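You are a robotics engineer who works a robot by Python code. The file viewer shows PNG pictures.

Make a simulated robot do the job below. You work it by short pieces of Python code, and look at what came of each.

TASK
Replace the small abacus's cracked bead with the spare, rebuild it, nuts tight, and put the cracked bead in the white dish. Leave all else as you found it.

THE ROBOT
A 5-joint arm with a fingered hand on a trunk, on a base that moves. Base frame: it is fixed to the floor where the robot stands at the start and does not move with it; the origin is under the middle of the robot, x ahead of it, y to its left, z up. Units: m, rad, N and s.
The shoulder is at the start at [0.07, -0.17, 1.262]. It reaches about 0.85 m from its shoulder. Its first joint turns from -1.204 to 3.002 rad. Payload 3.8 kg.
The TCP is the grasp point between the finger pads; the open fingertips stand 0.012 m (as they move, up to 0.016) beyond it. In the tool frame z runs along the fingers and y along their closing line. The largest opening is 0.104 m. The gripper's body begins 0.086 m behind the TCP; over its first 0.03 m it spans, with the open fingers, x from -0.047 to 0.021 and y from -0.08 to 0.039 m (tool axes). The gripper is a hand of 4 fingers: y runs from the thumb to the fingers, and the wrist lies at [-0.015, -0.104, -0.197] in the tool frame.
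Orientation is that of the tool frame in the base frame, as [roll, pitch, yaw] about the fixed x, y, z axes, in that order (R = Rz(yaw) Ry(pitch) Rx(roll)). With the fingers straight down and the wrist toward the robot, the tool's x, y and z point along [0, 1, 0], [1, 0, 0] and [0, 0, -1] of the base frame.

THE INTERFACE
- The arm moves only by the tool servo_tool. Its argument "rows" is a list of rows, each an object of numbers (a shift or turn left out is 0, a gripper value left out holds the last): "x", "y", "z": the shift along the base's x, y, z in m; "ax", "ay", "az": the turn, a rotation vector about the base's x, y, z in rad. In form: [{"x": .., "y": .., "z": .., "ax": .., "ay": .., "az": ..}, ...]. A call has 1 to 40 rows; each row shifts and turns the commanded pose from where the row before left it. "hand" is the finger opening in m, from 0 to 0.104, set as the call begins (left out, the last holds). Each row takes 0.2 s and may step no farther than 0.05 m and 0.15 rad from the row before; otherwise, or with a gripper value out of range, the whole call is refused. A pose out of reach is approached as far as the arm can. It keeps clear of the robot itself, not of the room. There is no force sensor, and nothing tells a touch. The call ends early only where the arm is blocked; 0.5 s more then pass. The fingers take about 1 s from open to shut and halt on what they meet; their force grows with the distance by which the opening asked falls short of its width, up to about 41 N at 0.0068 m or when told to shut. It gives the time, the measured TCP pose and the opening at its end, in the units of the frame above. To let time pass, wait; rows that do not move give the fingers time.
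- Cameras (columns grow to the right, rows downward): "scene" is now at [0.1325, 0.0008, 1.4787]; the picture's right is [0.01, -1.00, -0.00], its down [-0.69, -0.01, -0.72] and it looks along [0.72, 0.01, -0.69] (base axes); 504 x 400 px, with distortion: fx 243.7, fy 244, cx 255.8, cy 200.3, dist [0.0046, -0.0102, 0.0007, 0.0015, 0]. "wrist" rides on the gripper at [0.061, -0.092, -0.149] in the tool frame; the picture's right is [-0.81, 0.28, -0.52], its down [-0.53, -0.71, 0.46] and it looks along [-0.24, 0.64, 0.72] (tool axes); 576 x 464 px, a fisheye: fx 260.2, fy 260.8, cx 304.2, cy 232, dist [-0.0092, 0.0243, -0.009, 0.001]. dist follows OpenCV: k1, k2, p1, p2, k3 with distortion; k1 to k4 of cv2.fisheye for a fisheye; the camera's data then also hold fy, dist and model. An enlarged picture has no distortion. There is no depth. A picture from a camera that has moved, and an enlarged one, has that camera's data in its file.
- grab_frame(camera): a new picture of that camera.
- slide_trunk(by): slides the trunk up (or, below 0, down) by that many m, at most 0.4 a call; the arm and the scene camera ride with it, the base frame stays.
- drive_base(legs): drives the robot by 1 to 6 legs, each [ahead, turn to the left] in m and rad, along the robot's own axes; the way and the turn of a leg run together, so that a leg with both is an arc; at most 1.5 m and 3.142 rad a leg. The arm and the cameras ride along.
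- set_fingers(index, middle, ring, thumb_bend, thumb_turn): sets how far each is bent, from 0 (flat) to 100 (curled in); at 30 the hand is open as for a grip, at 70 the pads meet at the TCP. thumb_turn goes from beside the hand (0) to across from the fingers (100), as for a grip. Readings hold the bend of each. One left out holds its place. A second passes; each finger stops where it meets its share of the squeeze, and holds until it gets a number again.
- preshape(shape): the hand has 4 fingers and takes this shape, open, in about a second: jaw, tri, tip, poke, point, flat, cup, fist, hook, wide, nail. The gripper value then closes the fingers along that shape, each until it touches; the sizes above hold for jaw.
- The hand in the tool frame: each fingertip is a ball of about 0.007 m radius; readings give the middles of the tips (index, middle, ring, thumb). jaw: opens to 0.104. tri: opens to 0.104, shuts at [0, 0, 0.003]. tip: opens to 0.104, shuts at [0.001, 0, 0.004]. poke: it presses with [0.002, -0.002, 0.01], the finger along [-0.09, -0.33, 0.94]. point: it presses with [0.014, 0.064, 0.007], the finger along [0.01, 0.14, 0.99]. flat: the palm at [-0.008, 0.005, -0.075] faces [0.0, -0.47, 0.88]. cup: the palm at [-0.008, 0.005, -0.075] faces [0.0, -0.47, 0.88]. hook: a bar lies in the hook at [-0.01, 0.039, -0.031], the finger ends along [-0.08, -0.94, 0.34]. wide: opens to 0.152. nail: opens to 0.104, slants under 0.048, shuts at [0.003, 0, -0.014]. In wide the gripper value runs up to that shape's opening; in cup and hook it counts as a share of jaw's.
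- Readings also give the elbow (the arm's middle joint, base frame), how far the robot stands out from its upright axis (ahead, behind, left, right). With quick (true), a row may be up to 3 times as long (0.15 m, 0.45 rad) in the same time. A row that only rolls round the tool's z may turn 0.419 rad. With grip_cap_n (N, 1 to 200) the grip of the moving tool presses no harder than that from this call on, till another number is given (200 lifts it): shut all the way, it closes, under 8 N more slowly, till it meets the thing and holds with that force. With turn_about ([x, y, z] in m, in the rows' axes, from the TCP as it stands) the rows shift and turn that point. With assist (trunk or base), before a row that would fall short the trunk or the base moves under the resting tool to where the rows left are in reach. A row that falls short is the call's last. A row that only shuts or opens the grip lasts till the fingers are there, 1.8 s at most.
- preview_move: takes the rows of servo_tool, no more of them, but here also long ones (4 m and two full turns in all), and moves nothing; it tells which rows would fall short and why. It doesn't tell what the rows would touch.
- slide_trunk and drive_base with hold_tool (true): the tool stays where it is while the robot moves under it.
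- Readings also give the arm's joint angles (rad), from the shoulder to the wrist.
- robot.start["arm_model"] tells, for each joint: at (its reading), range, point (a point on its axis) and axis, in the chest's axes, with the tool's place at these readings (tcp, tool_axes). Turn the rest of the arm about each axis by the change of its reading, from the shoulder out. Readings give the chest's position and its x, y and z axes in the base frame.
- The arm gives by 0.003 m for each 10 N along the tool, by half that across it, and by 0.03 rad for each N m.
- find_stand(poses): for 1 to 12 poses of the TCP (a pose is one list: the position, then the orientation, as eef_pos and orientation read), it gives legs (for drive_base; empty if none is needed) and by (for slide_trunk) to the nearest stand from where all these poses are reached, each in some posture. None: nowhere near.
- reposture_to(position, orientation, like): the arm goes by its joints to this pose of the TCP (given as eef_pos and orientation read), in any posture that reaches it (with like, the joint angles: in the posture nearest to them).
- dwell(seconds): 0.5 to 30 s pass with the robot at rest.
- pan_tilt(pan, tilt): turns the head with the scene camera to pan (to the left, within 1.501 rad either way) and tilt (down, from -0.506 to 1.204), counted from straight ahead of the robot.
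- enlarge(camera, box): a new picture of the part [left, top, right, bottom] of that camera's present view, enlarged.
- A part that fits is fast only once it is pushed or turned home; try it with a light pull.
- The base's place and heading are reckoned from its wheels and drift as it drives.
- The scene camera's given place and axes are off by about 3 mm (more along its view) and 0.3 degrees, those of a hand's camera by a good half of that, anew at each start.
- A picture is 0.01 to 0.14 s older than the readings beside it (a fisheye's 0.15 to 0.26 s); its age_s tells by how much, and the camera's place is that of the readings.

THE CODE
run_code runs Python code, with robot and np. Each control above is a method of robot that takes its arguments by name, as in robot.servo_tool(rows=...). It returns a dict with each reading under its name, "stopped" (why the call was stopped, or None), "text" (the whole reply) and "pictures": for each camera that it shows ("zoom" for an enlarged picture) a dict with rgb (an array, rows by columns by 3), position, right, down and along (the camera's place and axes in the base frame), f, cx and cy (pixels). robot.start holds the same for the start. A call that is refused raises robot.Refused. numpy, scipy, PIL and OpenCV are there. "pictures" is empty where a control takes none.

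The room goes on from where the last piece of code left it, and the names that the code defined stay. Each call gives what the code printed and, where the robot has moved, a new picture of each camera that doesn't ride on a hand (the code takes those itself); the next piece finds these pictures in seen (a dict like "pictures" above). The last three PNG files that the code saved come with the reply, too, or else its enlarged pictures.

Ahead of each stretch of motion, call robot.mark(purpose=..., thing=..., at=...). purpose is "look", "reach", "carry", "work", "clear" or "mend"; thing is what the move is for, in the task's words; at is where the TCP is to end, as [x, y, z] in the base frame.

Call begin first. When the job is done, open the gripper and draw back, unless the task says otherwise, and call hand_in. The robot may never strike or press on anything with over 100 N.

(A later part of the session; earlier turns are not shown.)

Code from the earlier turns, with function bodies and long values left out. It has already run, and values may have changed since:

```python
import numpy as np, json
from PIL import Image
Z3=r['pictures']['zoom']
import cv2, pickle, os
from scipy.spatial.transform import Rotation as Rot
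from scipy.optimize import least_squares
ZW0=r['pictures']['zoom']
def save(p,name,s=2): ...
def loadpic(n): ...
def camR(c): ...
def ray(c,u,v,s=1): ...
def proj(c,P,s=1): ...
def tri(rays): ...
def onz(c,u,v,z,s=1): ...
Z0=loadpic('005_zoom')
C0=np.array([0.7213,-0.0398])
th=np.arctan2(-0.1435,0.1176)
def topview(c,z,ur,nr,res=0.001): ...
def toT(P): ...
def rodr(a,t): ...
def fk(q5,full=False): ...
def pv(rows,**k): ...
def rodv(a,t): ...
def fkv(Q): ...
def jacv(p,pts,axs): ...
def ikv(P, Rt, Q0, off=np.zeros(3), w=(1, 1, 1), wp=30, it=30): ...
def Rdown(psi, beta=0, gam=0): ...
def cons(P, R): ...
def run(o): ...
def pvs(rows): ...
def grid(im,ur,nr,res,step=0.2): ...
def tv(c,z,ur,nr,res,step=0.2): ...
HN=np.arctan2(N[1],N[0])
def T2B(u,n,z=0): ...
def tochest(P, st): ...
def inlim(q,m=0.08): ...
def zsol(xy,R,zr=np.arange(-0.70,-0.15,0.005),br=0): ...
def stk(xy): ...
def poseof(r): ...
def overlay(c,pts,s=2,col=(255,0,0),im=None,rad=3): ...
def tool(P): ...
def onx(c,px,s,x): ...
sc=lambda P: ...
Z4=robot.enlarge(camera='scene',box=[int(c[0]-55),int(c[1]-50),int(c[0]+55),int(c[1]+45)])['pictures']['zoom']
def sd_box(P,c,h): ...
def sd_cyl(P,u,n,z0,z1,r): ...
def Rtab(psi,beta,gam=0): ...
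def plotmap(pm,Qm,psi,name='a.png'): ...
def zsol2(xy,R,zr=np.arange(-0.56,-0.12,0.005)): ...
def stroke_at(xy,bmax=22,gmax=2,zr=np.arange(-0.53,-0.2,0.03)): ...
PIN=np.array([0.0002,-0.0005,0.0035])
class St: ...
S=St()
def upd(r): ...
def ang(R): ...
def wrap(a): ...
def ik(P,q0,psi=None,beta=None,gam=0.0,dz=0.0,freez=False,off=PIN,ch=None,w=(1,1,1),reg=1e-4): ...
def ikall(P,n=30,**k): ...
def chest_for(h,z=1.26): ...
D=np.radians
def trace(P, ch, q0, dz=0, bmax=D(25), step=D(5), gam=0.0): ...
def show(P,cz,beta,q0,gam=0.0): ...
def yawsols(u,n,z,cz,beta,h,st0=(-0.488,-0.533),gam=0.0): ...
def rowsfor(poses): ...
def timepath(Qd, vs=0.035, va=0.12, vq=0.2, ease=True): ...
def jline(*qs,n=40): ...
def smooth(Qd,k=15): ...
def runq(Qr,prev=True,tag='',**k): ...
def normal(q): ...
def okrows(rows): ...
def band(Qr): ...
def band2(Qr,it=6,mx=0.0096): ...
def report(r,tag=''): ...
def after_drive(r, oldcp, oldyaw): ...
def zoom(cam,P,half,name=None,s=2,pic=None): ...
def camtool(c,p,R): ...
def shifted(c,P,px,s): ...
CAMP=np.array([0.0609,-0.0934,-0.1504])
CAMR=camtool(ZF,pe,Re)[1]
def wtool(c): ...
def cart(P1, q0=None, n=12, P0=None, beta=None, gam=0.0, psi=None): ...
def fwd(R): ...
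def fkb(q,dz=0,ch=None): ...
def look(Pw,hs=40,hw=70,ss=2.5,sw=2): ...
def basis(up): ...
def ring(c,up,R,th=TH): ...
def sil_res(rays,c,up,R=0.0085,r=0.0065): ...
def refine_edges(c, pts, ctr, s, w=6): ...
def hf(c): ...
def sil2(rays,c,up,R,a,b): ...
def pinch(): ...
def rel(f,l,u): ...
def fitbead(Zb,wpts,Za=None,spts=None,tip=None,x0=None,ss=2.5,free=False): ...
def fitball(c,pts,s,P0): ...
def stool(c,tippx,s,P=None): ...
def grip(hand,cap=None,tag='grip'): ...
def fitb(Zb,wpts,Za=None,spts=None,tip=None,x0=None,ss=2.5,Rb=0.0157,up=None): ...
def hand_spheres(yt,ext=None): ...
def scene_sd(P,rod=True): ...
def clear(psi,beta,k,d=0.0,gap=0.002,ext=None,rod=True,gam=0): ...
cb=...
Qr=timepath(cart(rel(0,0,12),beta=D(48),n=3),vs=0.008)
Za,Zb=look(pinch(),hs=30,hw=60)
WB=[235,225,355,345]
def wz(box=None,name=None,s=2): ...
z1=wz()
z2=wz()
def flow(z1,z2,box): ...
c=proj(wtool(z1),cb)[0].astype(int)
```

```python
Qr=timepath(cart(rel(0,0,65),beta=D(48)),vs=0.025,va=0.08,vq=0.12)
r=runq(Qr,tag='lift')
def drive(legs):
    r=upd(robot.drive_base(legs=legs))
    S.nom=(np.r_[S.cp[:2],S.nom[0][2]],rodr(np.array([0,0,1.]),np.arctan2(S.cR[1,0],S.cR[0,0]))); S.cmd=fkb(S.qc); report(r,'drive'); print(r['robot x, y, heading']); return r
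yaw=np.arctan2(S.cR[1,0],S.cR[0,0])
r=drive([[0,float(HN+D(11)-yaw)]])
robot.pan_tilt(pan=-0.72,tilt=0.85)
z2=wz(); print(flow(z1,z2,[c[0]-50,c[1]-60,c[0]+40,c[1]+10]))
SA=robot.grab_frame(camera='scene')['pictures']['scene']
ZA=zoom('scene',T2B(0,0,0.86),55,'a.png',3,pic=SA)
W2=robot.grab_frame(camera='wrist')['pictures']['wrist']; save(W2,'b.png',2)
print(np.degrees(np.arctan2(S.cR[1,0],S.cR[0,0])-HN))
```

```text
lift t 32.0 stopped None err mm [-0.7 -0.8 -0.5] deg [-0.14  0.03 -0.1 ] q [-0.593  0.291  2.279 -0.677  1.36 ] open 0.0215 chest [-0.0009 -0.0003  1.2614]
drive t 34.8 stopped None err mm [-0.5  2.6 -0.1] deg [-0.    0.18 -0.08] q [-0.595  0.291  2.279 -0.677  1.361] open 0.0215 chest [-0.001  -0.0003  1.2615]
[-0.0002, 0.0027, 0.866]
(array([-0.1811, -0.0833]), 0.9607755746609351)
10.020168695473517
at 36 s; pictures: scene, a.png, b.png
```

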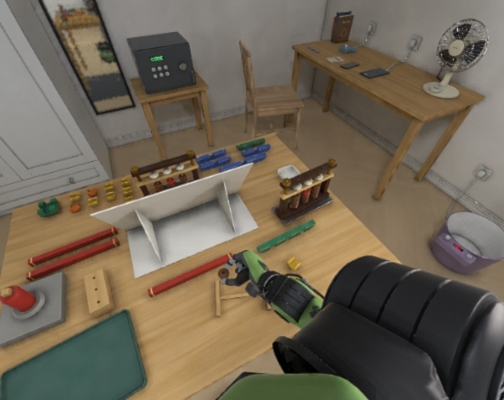

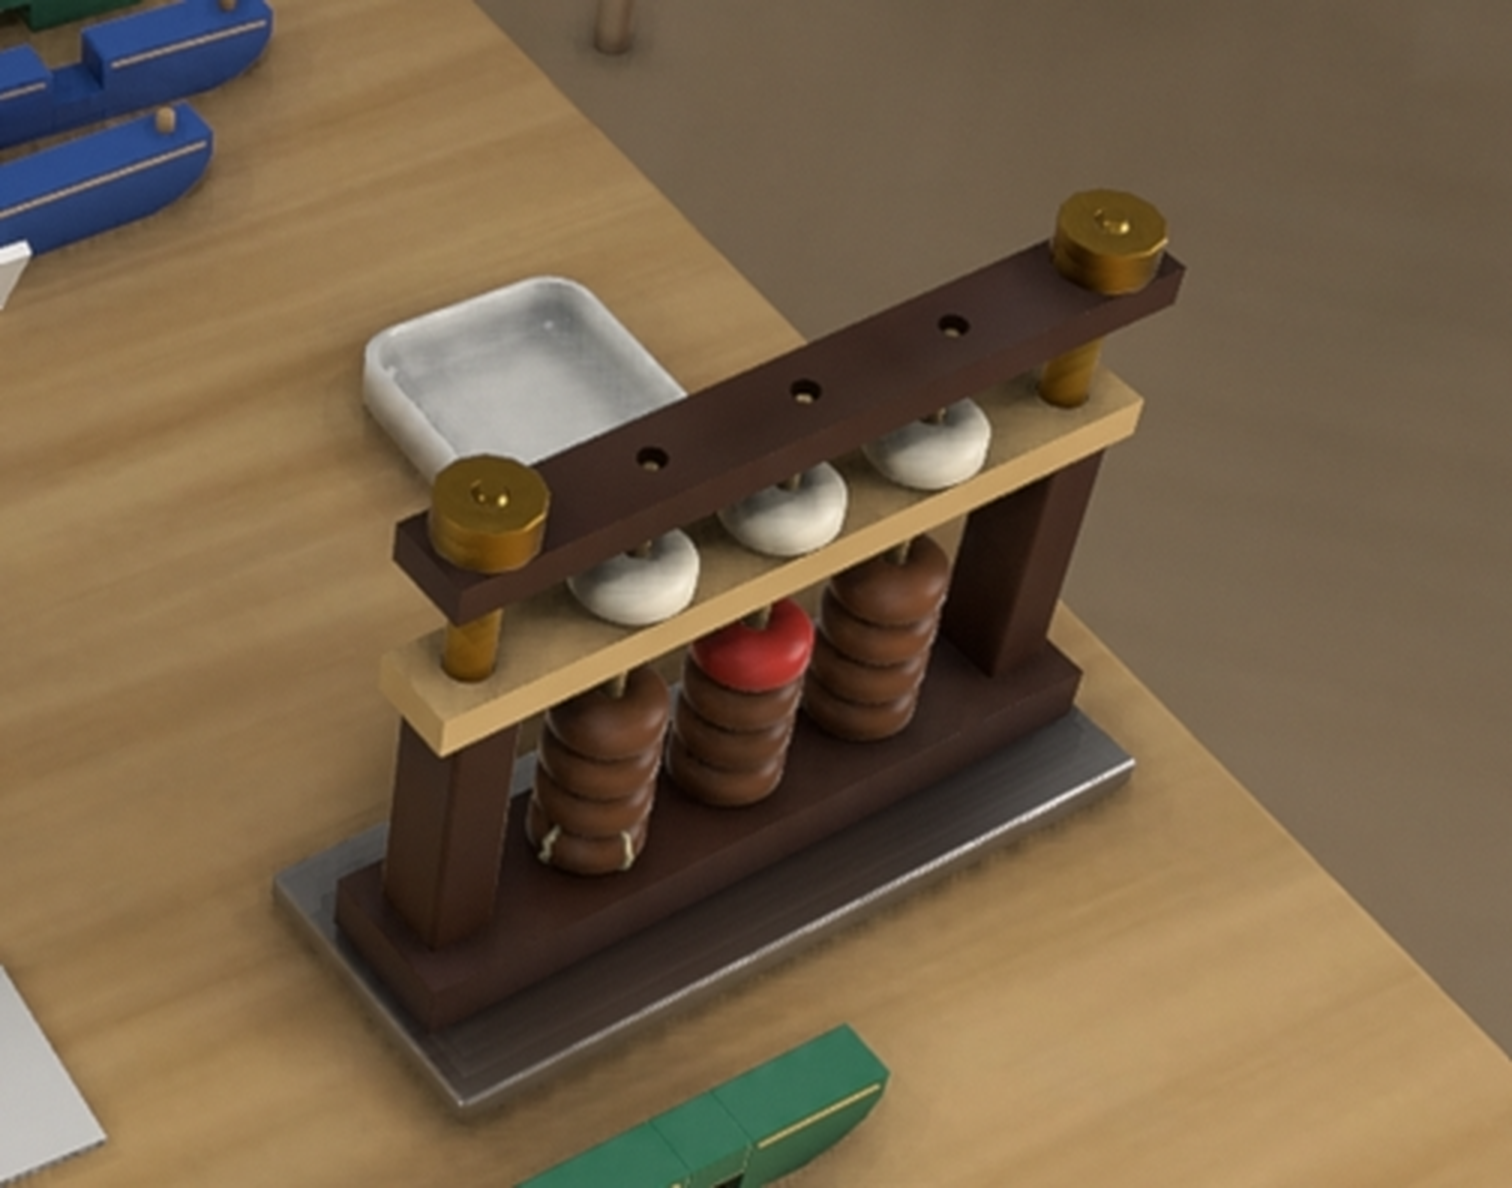

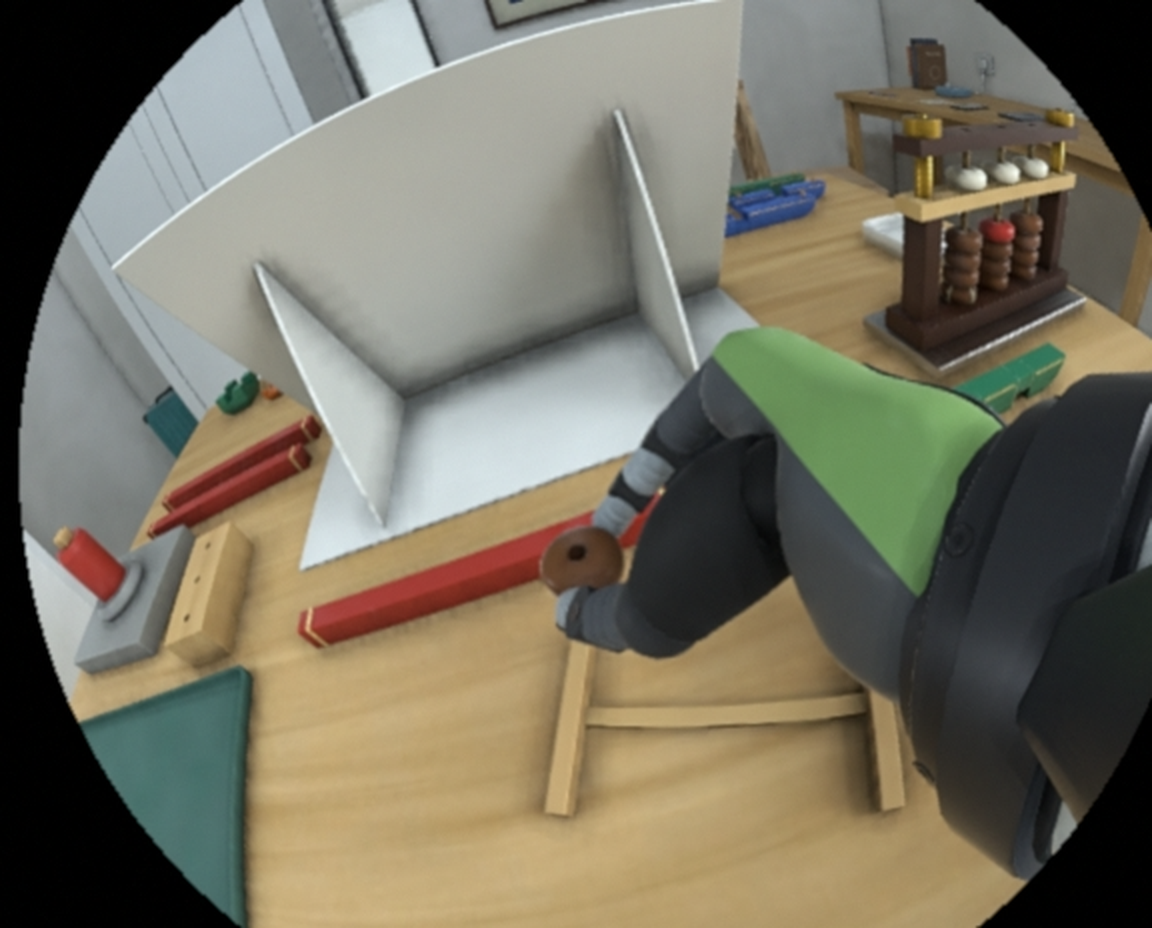

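```python
ZAw=zoom('wrist',T2B(0,0,0.86),70,None,pic=W2)
PAR=dict(L=0.108,W=0.013,us=0.0925,ur=0.045,tt=0.0115,zm1=-0.042,tm=0.0115,zb=-0.136,Lb=0.1075,Wb=0.021,zp=-0.155,Lp=0.112,Wp=0.043,pu=0.009,pn=0.010,rs=0.006,rr=0.0023,rh=0.0037,rn=0.013,hn=0.012)
def boxes(P,parts):
    b={'plate':((0,0,P['zp']-0.004),(P['Lp'],P['Wp'],0.004)),'base':((0,0,(P['zp']+P['zb'])/2),(P['Lb'],P['Wb'],(P['zb']-P['zp'])/2))}
    z0=P['zm1']-P['tm']
    for s,k in ((-1,'postL'),(1,'postR')): b[k]=((s*P['us'],0,(P['zb']+z0)/2),(P['pu'],P['pn'],(z0-P['zb'])/2))
    if 'mid' in parts: b['mid']=((0,0,P['zm1']-P['tm']/2),(P['L'],P['W'],P['tm']/2))
    if 'top' in parts: b['top']=((0,0,-P['tt']/2),(P['L'],P['W'],P['tt']/2))
    return {k:(np.array(c),np.array(h)) for k,(c,h) in b.items()}
def cyls(P,parts):
    c={}
    for s,k in ((-1,'L'),(1,'R')):
        c['stud'+k]=(s*P['us'],P['zm1']-P['tm'],-P['tt'],P['rs'])
        if 'nut'+k in parts: c['nut'+k]=(s*P['us'],0,P['hn'],P['rn'])
    for i in range(3):
        u=(i-1)*P['ur']; c[f'rod{i}']=(u,P['zb'],-0.004,P['rr'])
        nb=parts.get(f'n{i}',4)
        if nb: c[f'stack{i}']=(u,P['zb'],P['zb']+0.0156*nb,0.0157)
        if f'w{i}' in parts: c[f'white{i}']=(u,P['zm1'],P['zm1']+0.0156,0.0157)
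    return c
def model_pts(P,parts,o,only=None):
    # sample points and tangents of edges in the abacus frame; o = camera place in that frame
    X=[];Tn=[];lab=[]
    for k,(c,h) in boxes(P,parts).items():
        if only and k not in only: continue
        for ax in range(3):
            a,b=[i for i in range(3) if i!=ax]
            for sa in (-1,1):
                for sb in (-1,1):
                    if k=='plate' and (ax==2 or (b==2 and sb<0)): continue
                    if k=='base' and b==2 and sb<0: continue
                    if k.startswith('post') and b==2 and sb<0: continue
                    n=NS.setdefault((k,ax),max(3,int(2*h[ax]/0.005)))
                    for t in np.linspace(-1,1,n+2)[1:-1]:
                        p=c.copy(); p[ax]+=t*h[ax]; p[a]+=sa*h[a]; p[b]+=sb*h[b]; X.append(p); Tn.append(np.eye(3)[ax]); lab.append(k)
    for k,(u,z0,z1,r) in cyls(P,parts).items():
        if k[:3] not in ('stu','rod','nut') or (only and k not in only): continue
        v=o[:2]-[u,0]; dd=np.linalg.norm(v); a0=np.arctan2(v[1],v[0]); da=np.arccos(min(1,r/dd))
        n=NS.setdefault(k,max(4,int((z1-z0)/0.003)))
        for s in (-1,1):
            for z in np.linspace(z0,z1,n+2)[1:-1]: X.append([u+r*np.cos(a0+s*da),r*np.sin(a0+s*da),z]); Tn.append([0,0,1.]); lab.append(k)
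        if k[:3]=='nut':
            for t in np.linspace(0,2*np.pi,24,endpoint=False):
                for z in (z0+0.0002,z1): X.append([u+r*np.cos(t),r*np.sin(t),z]); Tn.append([-np.sin(t),np.cos(t),0]); lab.append(k)
    if 'top' in parts and (not only or 'top' in only):
        for i in (-1,0,1):
            for t in np.linspace(0,2*np.pi,12,endpoint=False): X.append([i*P['ur']+P['rh']*np.cos(t),P['rh']*np.sin(t),0]); Tn.append([-np.sin(t),np.cos(t),0]); lab.append('hole')
    return np.array(X,float),np.array(Tn,float),np.array(lab)
NS={}
def visible(X,o,P,parts,extra=None):
    d=o-X; d/=np.linalg.norm(d,axis=1,keepdims=True); ts=np.r_[np.arange(0.0015,0.03,0.0015),np.arange(0.03,0.2,0.003)]
    Y=X[:,None]+ts[None,:,None]*d[:,None]; m=np.full(Y.shape[:2],1.)
    for c,h in boxes(P,parts).values(): m=np.minimum(m,sd_box(Y,c,h))
    for u,z0,z1,r in cyls(P,parts).values(): m=np.minimum(m,sd_cyl(Y,u,0,z0,z1,r))
    ok=(m>np.where(ts<0.012,-0.0001,0.0006)).all(1)
    if extra is not None:
        for s in extra:
            v=s[:3]-X; t=(v*d).sum(1); ok&=~((np.linalg.norm(v-t[:,None]*d,axis=1)<s[3]+0.002)&(t>-s[3])&(t<np.linalg.norm(o-X,axis=1)-0.03))
    return ok
def search(c,px,nr,w):
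    im=c.setdefault('blur',cv2.GaussianBlur(np.sqrt(c['rgb'].astype(np.float32)+8),(0,0),0.8)); ts=np.arange(-w-1,w+1.01,0.25)
    xy=(px[:,None]+ts[None,:,None]*nr[:,None]).astype(np.float32); tg=np.c_[-nr[:,1],nr[:,0]][:,None].astype(np.float32); v=0
    for k in (-1.5,0,1.5): xk=xy+np.float32(k)*tg; v=v+cv2.remap(im,xk[...,0],xk[...,1],cv2.INTER_LINEAR,borderMode=cv2.BORDER_REPLICATE)/3
    g=np.linalg.norm(v[:,8:]-v[:,:-8],axis=2); t=ts[4:-4]; i=np.argmax(g*np.exp(-0.5*(t/(w*1.0))**2),1)
    H,Wd=im.shape[:2]; ok=(g[np.arange(len(i)),i]>0.55)&(i>0)&(i<len(t)-1)&(px[:,0]>3)&(px[:,1]>3)&(px[:,0]<Wd-4)&(px[:,1]<H-4)
    return px+t[i][:,None]*nr,ok
def aframe(x):  # abacus pose: x,y,z,yaw[,tilts]
    R=rodr(np.array([0,0,1.]),x[3])
    if len(x)>4: R=R@Rot.from_rotvec([x[4],x[5],0]).as_matrix()
    return np.array(x[:3]),R
def match(c,x,P,parts,w,only=None,extra=None):
    t,R=aframe(x); o=R.T@(c['position']-t); X,Tn,lab=model_pts(P,parts,o,only)
    ex=None if extra is None else np.c_[(extra[:,:3]-t)@R,extra[:,3]]
    vis=visible(X,o,P,parts,ex); px=proj(c,t+X@R.T); tg=proj(c,t+(X+1e-4*Tn)@R.T)-px; tg/=np.linalg.norm(tg,axis=1,keepdims=True); nr=np.c_[-tg[:,1],tg[:,0]]
    m,ok=search(c,np.nan_to_num(px),np.nan_to_num(nr),w); return vis&ok,m,nr,vis,px
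def resid(c,x,P,parts,M,only=None,o=None):
    t,R=aframe(x); X,_,_=model_pts(P,parts,R.T@(c['position']-t),only); k,m,nr=M[:3]
    return ((proj(c,t+X[k]@R.T)-m[k])*nr[k]).sum(1)
FULL={'top':1,'mid':1,'nutL':1,'nutR':1,'w0':1,'w1':1,'w2':1}
def pnp(c,X,px,s,x0):
    f=lambda x:(proj(c,aframe(x)[0]+X@aframe(x)[1].T,s)-px).ravel()
    return least_squares(f,x0,x_scale=0.001).x
x0=np.r_[C0,0.932,th]
P=PAR; Xk=np.array([[-.045,0,0],[0,0,0],[.045,0,0],[-.108,-.013,0],[.108,-.013,0],[-.108,-.013,-.042],[.108,-.013,-.042]])
xA=pnp(ZA,Xk,np.array([(652,457),(805,390),(953,325),(461,586),(1186,267),(446,722),(1143,400)]),3,x0); print(xA,x0)
def draw(c,x,P,parts,name,s=2,only=None,extra=None):
    k,m,nr,vis,px=match(c,x,P,parts,3,only,extra)
    im=np.array(Image.fromarray(c['rgb']).resize((int(c['rgb'].shape[1]*s),int(c['rgb'].shape[0]*s)),Image.LANCZOS))
    for p,kk in zip(px[vis],k[vis]):
        if np.abs(p).max()<5000: cv2.circle(im,tuple(int(round((v+0.5)*s-0.5)) for v in p),1,(0,255,0) if kk else (255,0,0),-1)
    Image.fromarray(im).save(name)
draw(ZA,xA,PAR,FULL,'a.png',3); draw(ZAw,xA,PAR,FULL,'b.png',2)
```

```text
[ 0.7183 -0.0409  0.9334 -0.8959] [ 0.7213 -0.0398  0.932  -0.8843]
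at 36 s; pictures: a.png, b.png
```

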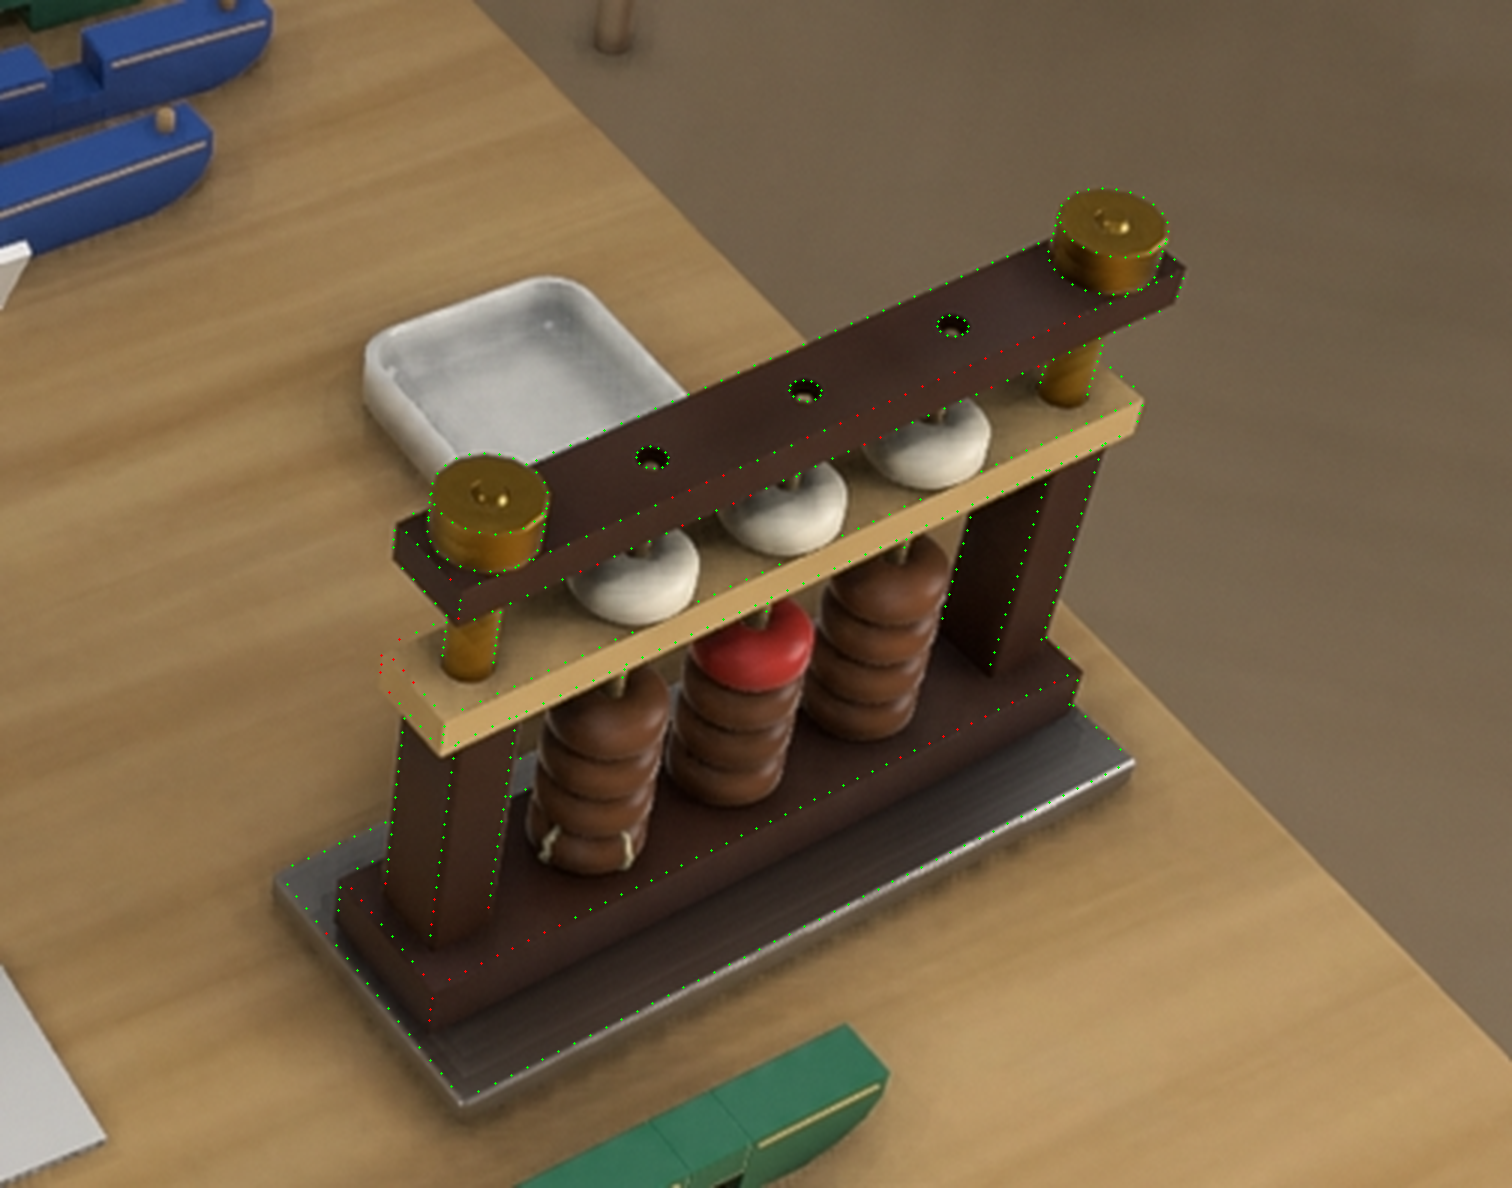

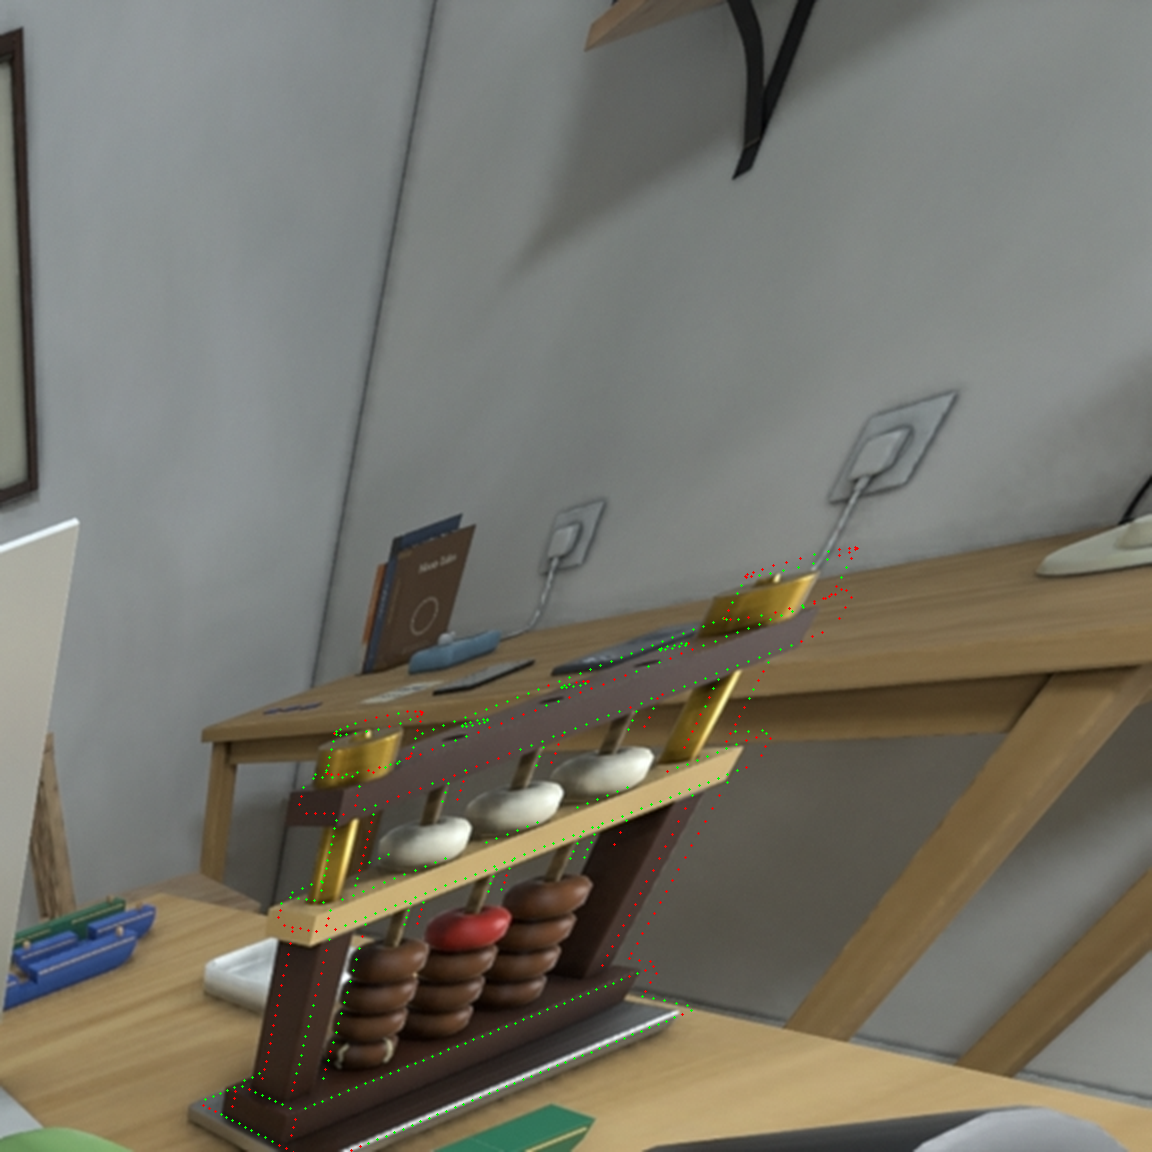

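```python
def fitpose(c,x,P,parts,ws=(8,5,3,2),only=None,extra=None,tilt=True,ret=False):
    x=np.r_[x,0,0][:6] if tilt else np.array(x[:4])
    for w in ws:
        M=match(c,x,P,parts,w,only,extra)
        f=lambda y:np.r_[resid(c,y,P,parts,M,only),(y[4:]/0.003 if tilt else [])]
        s_=least_squares(f,x,x_scale=0.001,loss='soft_l1',f_scale=0.5); x=s_.x
    return (x,int(M[0].sum()),float(np.median(np.abs(s_.fun)))) if ret else x
views=[Z0,Z3,Z4,ZA,ZW0,ZAw]
xs_=[pnp(Z0,Xk,np.array([(603,421),(763,332),(914,248),(405,588),(1152,166),(411,728),(1131,305)]),3,x0),
     pnp(Z3,Xk[[0,1,2,5,6]],np.array([(503,281),(661,302),(821,324),(232,357),(961,460)]),2,x0),
     pnp(Z4,Xk[[0,1,2,4,5,6]],np.array([(433,497),(529,372),(616,255),(778,138),(420,787),(826,237)]),2.5,x0),xA,
     pnp(ZW0,Xk,np.array([(633,332),(803,438),(938,521),(303,146),(1088,630),(390,383),(1069,727)]),2,x0),
     pnp(ZAw,Xk[[0,1,2,4,5,6]],np.array([(455,738),(552,700),(645,663),(818,607),(318,918),(745,745)]),2,x0)]
xs_=[fitpose(c,x,PAR,FULL,(5,3)) for c,x in zip(views,xs_)]
keys=[k for k in PAR if k!='us']
for it in range(3):
    Ms=[match(c,x,PAR,FULL,3 if it<2 else 2) for c,x in zip(views,xs_)]
    def f(v):
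        P=dict(PAR); P.update(zip(keys,v[:len(keys)])); X=v[len(keys):].reshape(-1,6)
        return np.concatenate([resid(c,x,P,FULL,M) for c,x,M in zip(views,X,Ms)]+[X[:,4:].ravel()/0.003,(v[:len(keys)]-[PAR[k] for k in keys])/0.002])
    s_=least_squares(f,np.r_[[PAR[k] for k in keys],np.ravel(xs_)],x_scale=0.001,loss='soft_l1',f_scale=0.5,max_nfev=8)
    PAR.update(zip(keys,map(float,s_.x[:len(keys)]))); xs_=list(s_.x[len(keys):].reshape(-1,6))
print({k:round(v*1000,2) for k,v in PAR.items()},np.median(np.abs(s_.fun)))
for x in xs_: print(x)
draw(ZAw,xs_[5],PAR,FULL,'b.png',2); draw(ZW0,xs_[4],PAR,FULL,'a.png',2)
```

```text
{'L': 108.31, 'W': 12.62, 'us': 92.5, 'ur': 45.3, 'tt': 11.91, 'zm1': -43.28, 'tm': 12.4, 'zb': -135.96, 'Lb': 108.28, 'Wb': 21.19, 'zp': -153.65, 'Lp': 112.08, 'Wp': 42.84, 'pu': 9.05, 'pn': 11.31, 'rs': 5.73, 'rr': 2.82, 'rh': 3.36, 'rn': 12.9, 'hn': 11.72} 0.2155712337794452
[ 0.7166 -0.0386  0.9357 -0.8872 -0.0012  0.0043]
[ 0.718  -0.0406  0.9358 -0.8878 -0.005   0.001 ]
[ 0.717  -0.0377  0.9373 -0.8878  0.0028  0.0049]
[ 0.717  -0.0408  0.9348 -0.8902 -0.003   0.0035]
[ 0.723  -0.0383  0.9318 -0.8865  0.0011  0.0028]
[ 0.7234 -0.0368  0.9295 -0.8879  0.0003  0.0005]
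at 36 s; pictures: b.png, a.png
```

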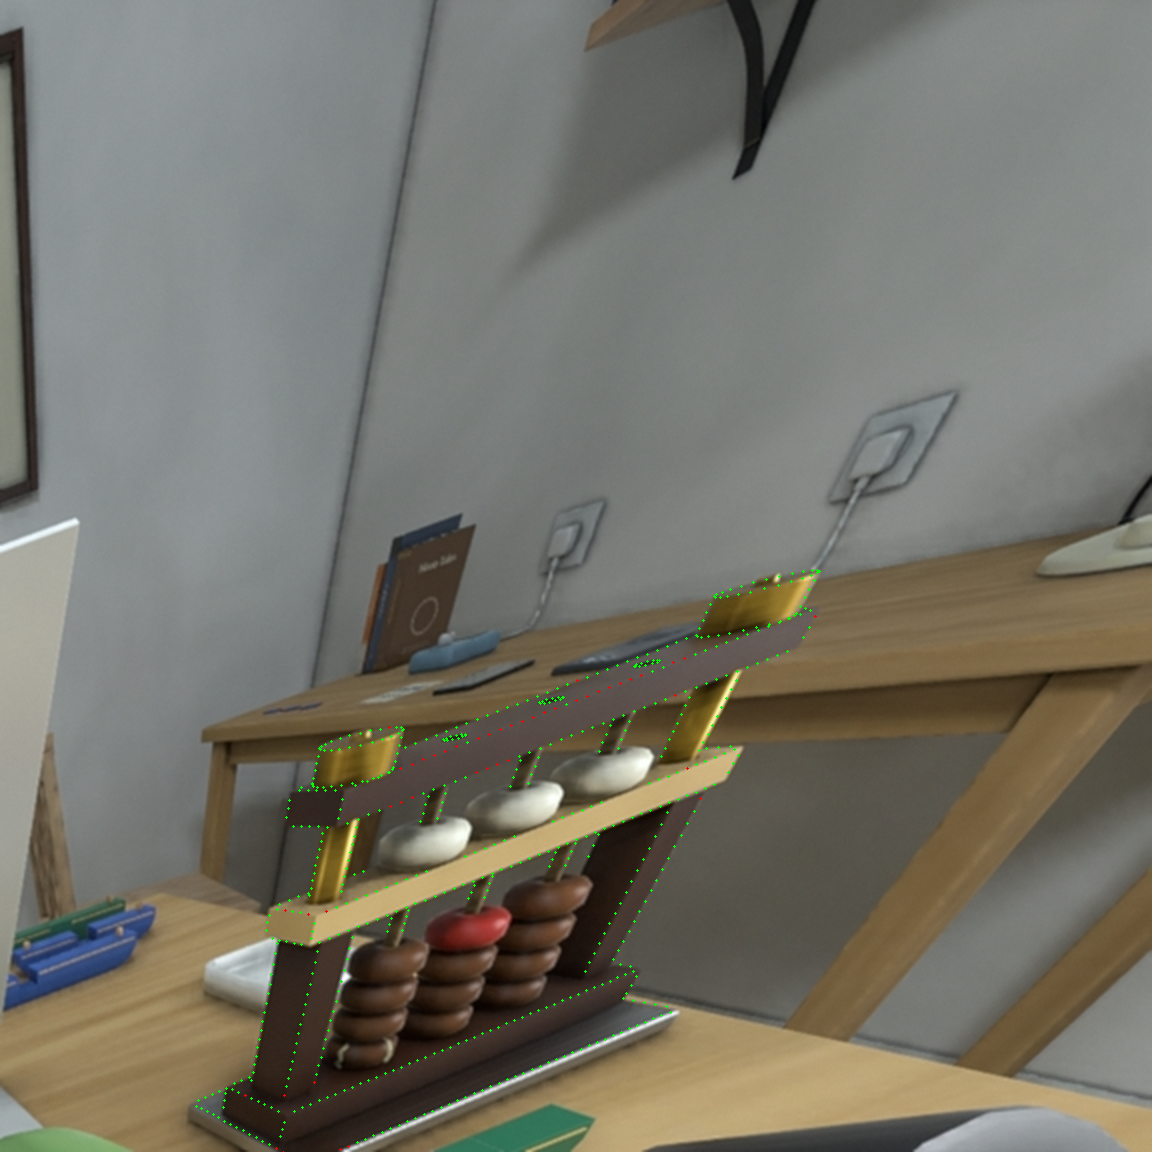

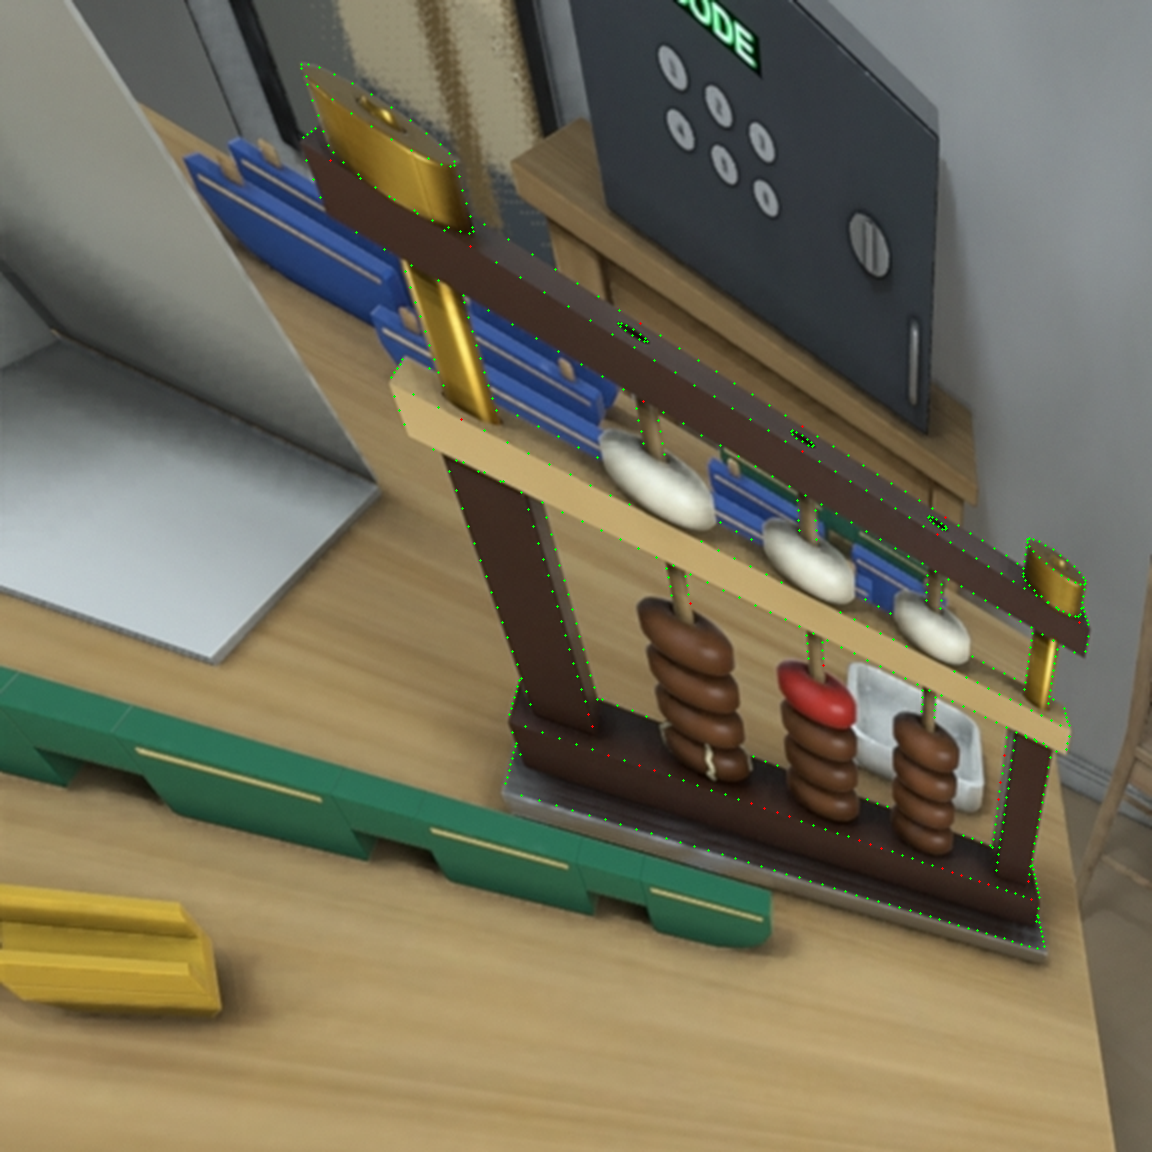

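```python
C0=np.array([0.7232,-0.0372]); th=-0.888
U=np.array([np.cos(th),np.sin(th),0]); N=np.array([-np.sin(th),np.cos(th),0]); HN=np.arctan2(N[1],N[0])
XA=np.r_[C0,0.930,th]
ZT=0.765
def showpath(Qr,k=1):
    for q in list(Qr[::k])+[Qr[-1]]:
        p_,R_=fkb(q); a=ang(R_); print(toT(p_+R_@PIN).round(3),np.degrees([wrap(a[0]-HN),a[1],a[2]]).round(),np.round(q,2))
Psp=T2B(0.012,-0.148,0.795)
q1,_,e=ik(T2B(-0.03,-0.16,0.845),np.array([-0.4,1.0,1.5,0.2,1.8]),beta=D(48)); print(q1,e)
q2,_,e=ik(Psp,q1,beta=D(48)); print(q2,e)
qm,_,e=ik(T2B(-0.2,-0.165,0.86),(S.qc+q1)/2,beta=D(48)); print(qm,e)
Qr=timepath(smooth(jline(S.qc,qm,q1,q2)),vs=0.03,va=0.1,vq=0.13); showpath(Qr,2)
print(okrows(rowsfor([fkb(q) for q in Qr]))[1][:100])
```

```text
[-0.7859  1.2691  1.0812  0.9622  1.999 ] 2.372583463028377e-09
[-0.6523  1.0895  0.9784  0.7659  2.0597] 1.6982240058638354e-09
[-0.895   1.4215  1.6413  0.6338  1.8953] 5.1074622619296715e-09
[-0.366 -0.133  0.843] [-32.  48.  -1.] [-0.61  0.36  2.24 -0.61  1.4 ]
[-0.329 -0.136  0.827] [-25.  47.  -6.] [-0.67  0.58  2.12 -0.35  1.5 ]
[-0.293 -0.143  0.82 ] [-16.  47.  -8.] [-0.73  0.8   1.99 -0.09  1.6 ]
[-0.258 -0.152  0.824] [-5. 47. -7.] [-0.79  1.02  1.87  0.16  1.71]
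[-0.224 -0.16   0.838] [ 5. 47. -4.] [-0.84  1.23  1.74  0.42  1.81]
[-0.177 -0.158  0.854] [12. 48. -0.] [-0.88  1.39  1.57  0.66  1.9 ]
[-0.119 -0.151  0.85 ] [ 6. 48. -0.] [-0.84  1.35  1.38  0.79  1.94]
[-0.06  -0.153  0.846] [-0. 48. -0.] [-0.81  1.3   1.19  0.9   1.98]
[-0.015 -0.154  0.83 ] [-10.  48.  -0.] [-0.74  1.21  1.05  0.9   2.02]
[ 0.008 -0.149  0.802] [-21.  48.  -0.] [-0.67  1.11  0.99  0.79  2.05]
[ 0.012 -0.148  0.795] [-24.  48.   0.] [-0.65  1.09  0.98  0.77  2.06]
every row is in reach
fingertips at the last pose, as now bent (base frame): [[0.634, -0.133, 0.794]
at 36 s; pictures: scene
```

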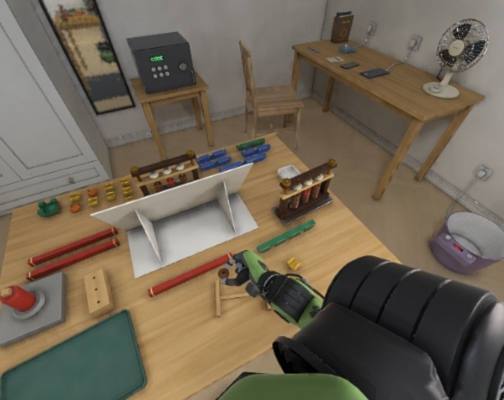

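```python
qa,_,e=ik(T2B(-0.29,-0.15,0.842),np.array([-0.73,0.8,1.99,-0.09,1.6]),beta=D(48)); qm,_,e=ik(T2B(-0.19,-0.16,0.842),qm,beta=D(48)); q1,_,e=ik(T2B(-0.03,-0.155,0.832),q1,beta=D(48))
Qr=timepath(smooth(jline(S.qc,qa,qm,q1,q2)),vs=0.03,va=0.1,vq=0.13); showpath(Qr,3)
r=runq(Qr,tag='carry')
z2=wz(); print(flow(z1,z2,[c[0]-50,c[1]-60,c[0]+40,c[1]+10]))
W3=robot.grab_frame(camera='wrist')['pictures']['wrist']; save(W3,'b.png',2)
```

```text
[-0.365 -0.134  0.846] [-32.  48.  -1.] [-0.61  0.37  2.26 -0.62  1.42]
[-0.315 -0.143  0.838] [-23.  48.  -2.] [-0.72  0.75  2.14 -0.33  1.67]
[-0.271 -0.151  0.835] [-10.  48.  -1.] [-0.81  1.07  1.97  0.01  1.86]
[-0.216 -0.157  0.834] [ 2. 48. -1.] [-0.85  1.24  1.74  0.38  1.89]
[-0.136 -0.15   0.835] [ 2. 48. -0.] [-0.83  1.29  1.46  0.66  1.94]
[-0.05  -0.151  0.831] [-6. 48. -0.] [-0.78  1.24  1.17  0.84  2.  ]
[ 0.006 -0.148  0.801] [-21.  48.  -0.] [-0.67  1.11  1.    0.78  2.05]
[ 0.012 -0.148  0.795] [-24.  48.   0.] [-0.65  1.09  0.98  0.77  2.06]
carry t 40.9 stopped None err mm [ 0.9  0.5 -0.3] deg [-0.22  0.2   0.07] q [-0.656  1.093  0.983  0.761  2.061] open 0.0214 chest [-0.0008 -0.0007  1.2615]
(array([0.0435, 0.4616]), 0.956806914331635)
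at 41 s; pictures: scene, b.png
```

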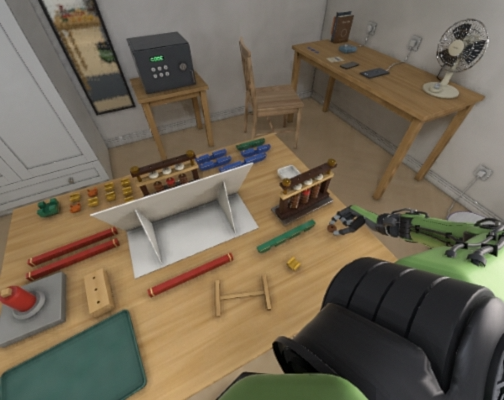

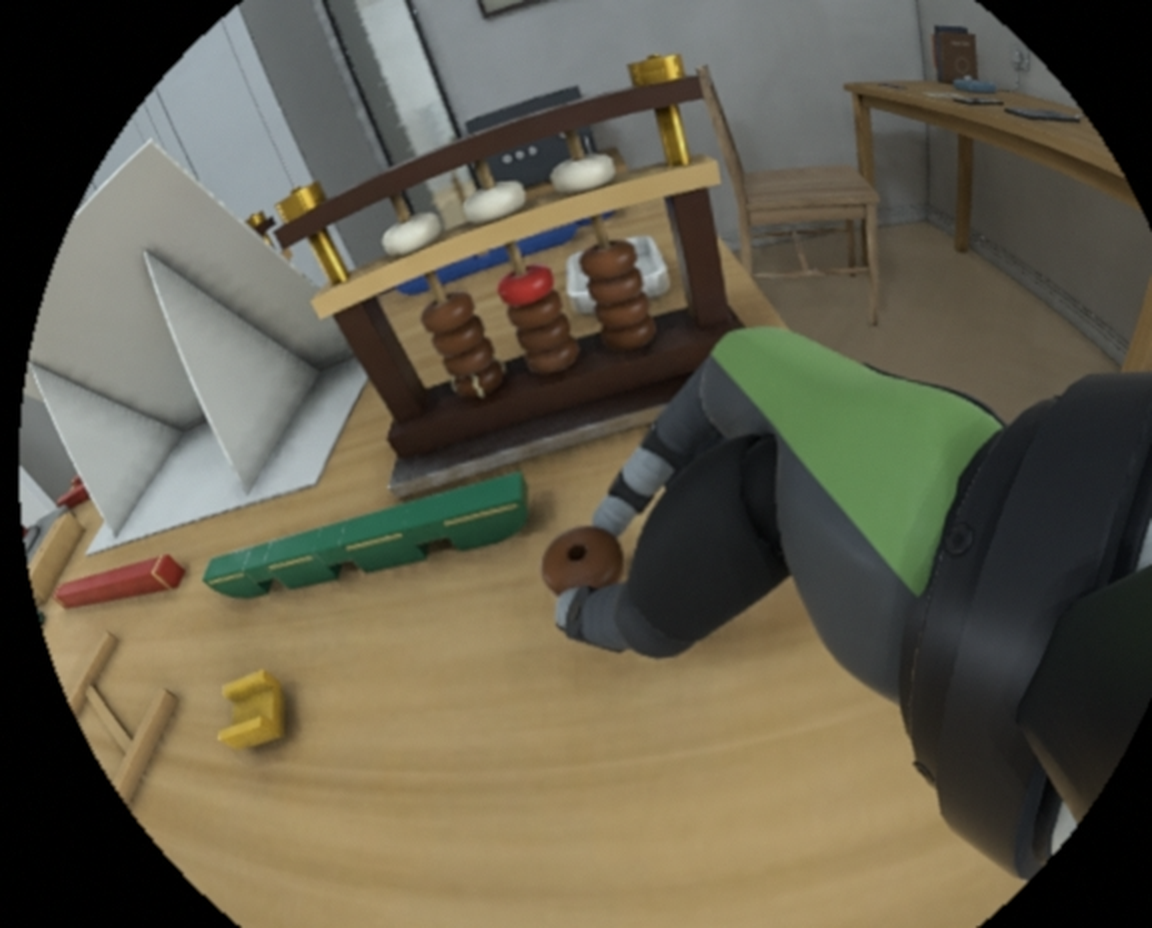

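```python
def wcmd(c,pose=None):
    p,R=S.cmd if pose is None else pose
    c=dict(c); c['position']=p+R@CAMP; c['right'],c['down'],c['along']=CAMR@R.T; return c
def handocc(yt=None):
    Sp=hand_spheres(S.tips[0][1] if yt is None else yt); Sp=Sp[Sp[:,4]<5] if False else Sp[(Sp[:,4]!=6)&(Sp[:,4]!=5)]
    return np.c_[S.cmd[0]+Sp[:,:3]@S.cmd[1].T,Sp[:,3]]
z=wcmd(robot.enlarge(camera='wrist',box=[130,20,380,260])['pictures']['zoom'])
x,n_,md=fitpose(z,XA,PAR,FULL,(10,6,3,2),extra=handocc(),ret=True); print(x,n_,md,'reading-cmd',S.p-S.cmd[0])
draw(z,x,PAR,FULL,'a.png',2,extra=handocc())
CAL=[(z,S.cmd,x,dict(FULL),S.p.copy(),S.R.copy())]
```

```text
[ 0.7246 -0.041   0.9312 -0.8808  0.0009  0.0056] 550 0.25443594825287985 reading-cmd [ 0.0009  0.0005 -0.0003]
at 41 s; pictures: a.png
```

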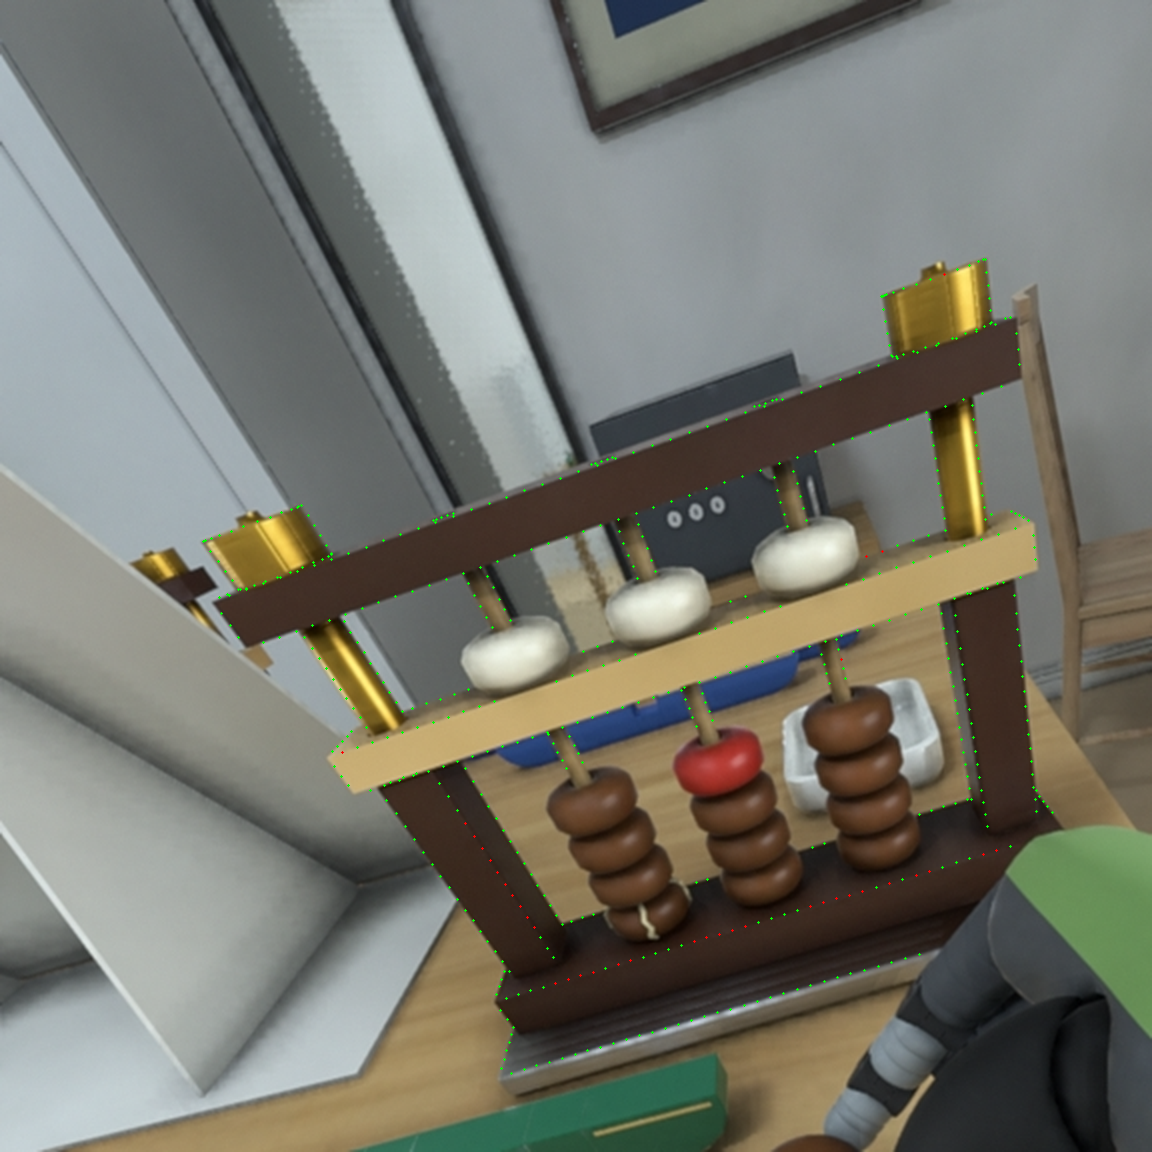

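```python
Psp=T2B(0.012,-0.148,0.7752)
r=runq(timepath(cart(Psp,beta=D(48),n=4),vs=0.01),tag='down')
z2=wz(); print(flow(z1,z2,[c[0]-50,c[1]-60,c[0]+40,c[1]+10]))
robot.mark(purpose='clear',thing='spare bead',at=[float(x) for x in Psp+[0,0,0.05]])
r=grip(0.044)
z3=wz(name='b.png'); print(flow(z1,z3,[c[0]-50,c[1]-60,c[0]+40,c[1]+10]))
Za=zoom('scene',Psp,30,'a.png',2.5)
```

```text
down t 41.8 stopped None err mm [ 1.3  1.6 -0.2] deg [-0.11  0.35 -0.01] q [-0.625  1.035  0.981  0.693  2.054] open 0.0214 chest [-0.0007 -0.0007  1.2615]
(array([0.2019, 0.481 ]), 0.95878898579969)
grip t 43.3 stopped None err mm [ 1.2  1.6 -0.1] deg [-0.17  0.38  0.15] q [-0.625  1.035  0.981  0.693  2.054] open 0.042 chest [-0.0008 -0.0007  1.2615]
[[0.0001, 0.0302, 0.0046], [0.0006, -0.0306, 0.0037]] [52.0, 93.0, 95.0, 54.0, 100.0]
(array([ 72.8991, -23.3096]), 0.42483869370281097)
at 43 s; pictures: scene, b.png, a.png
```

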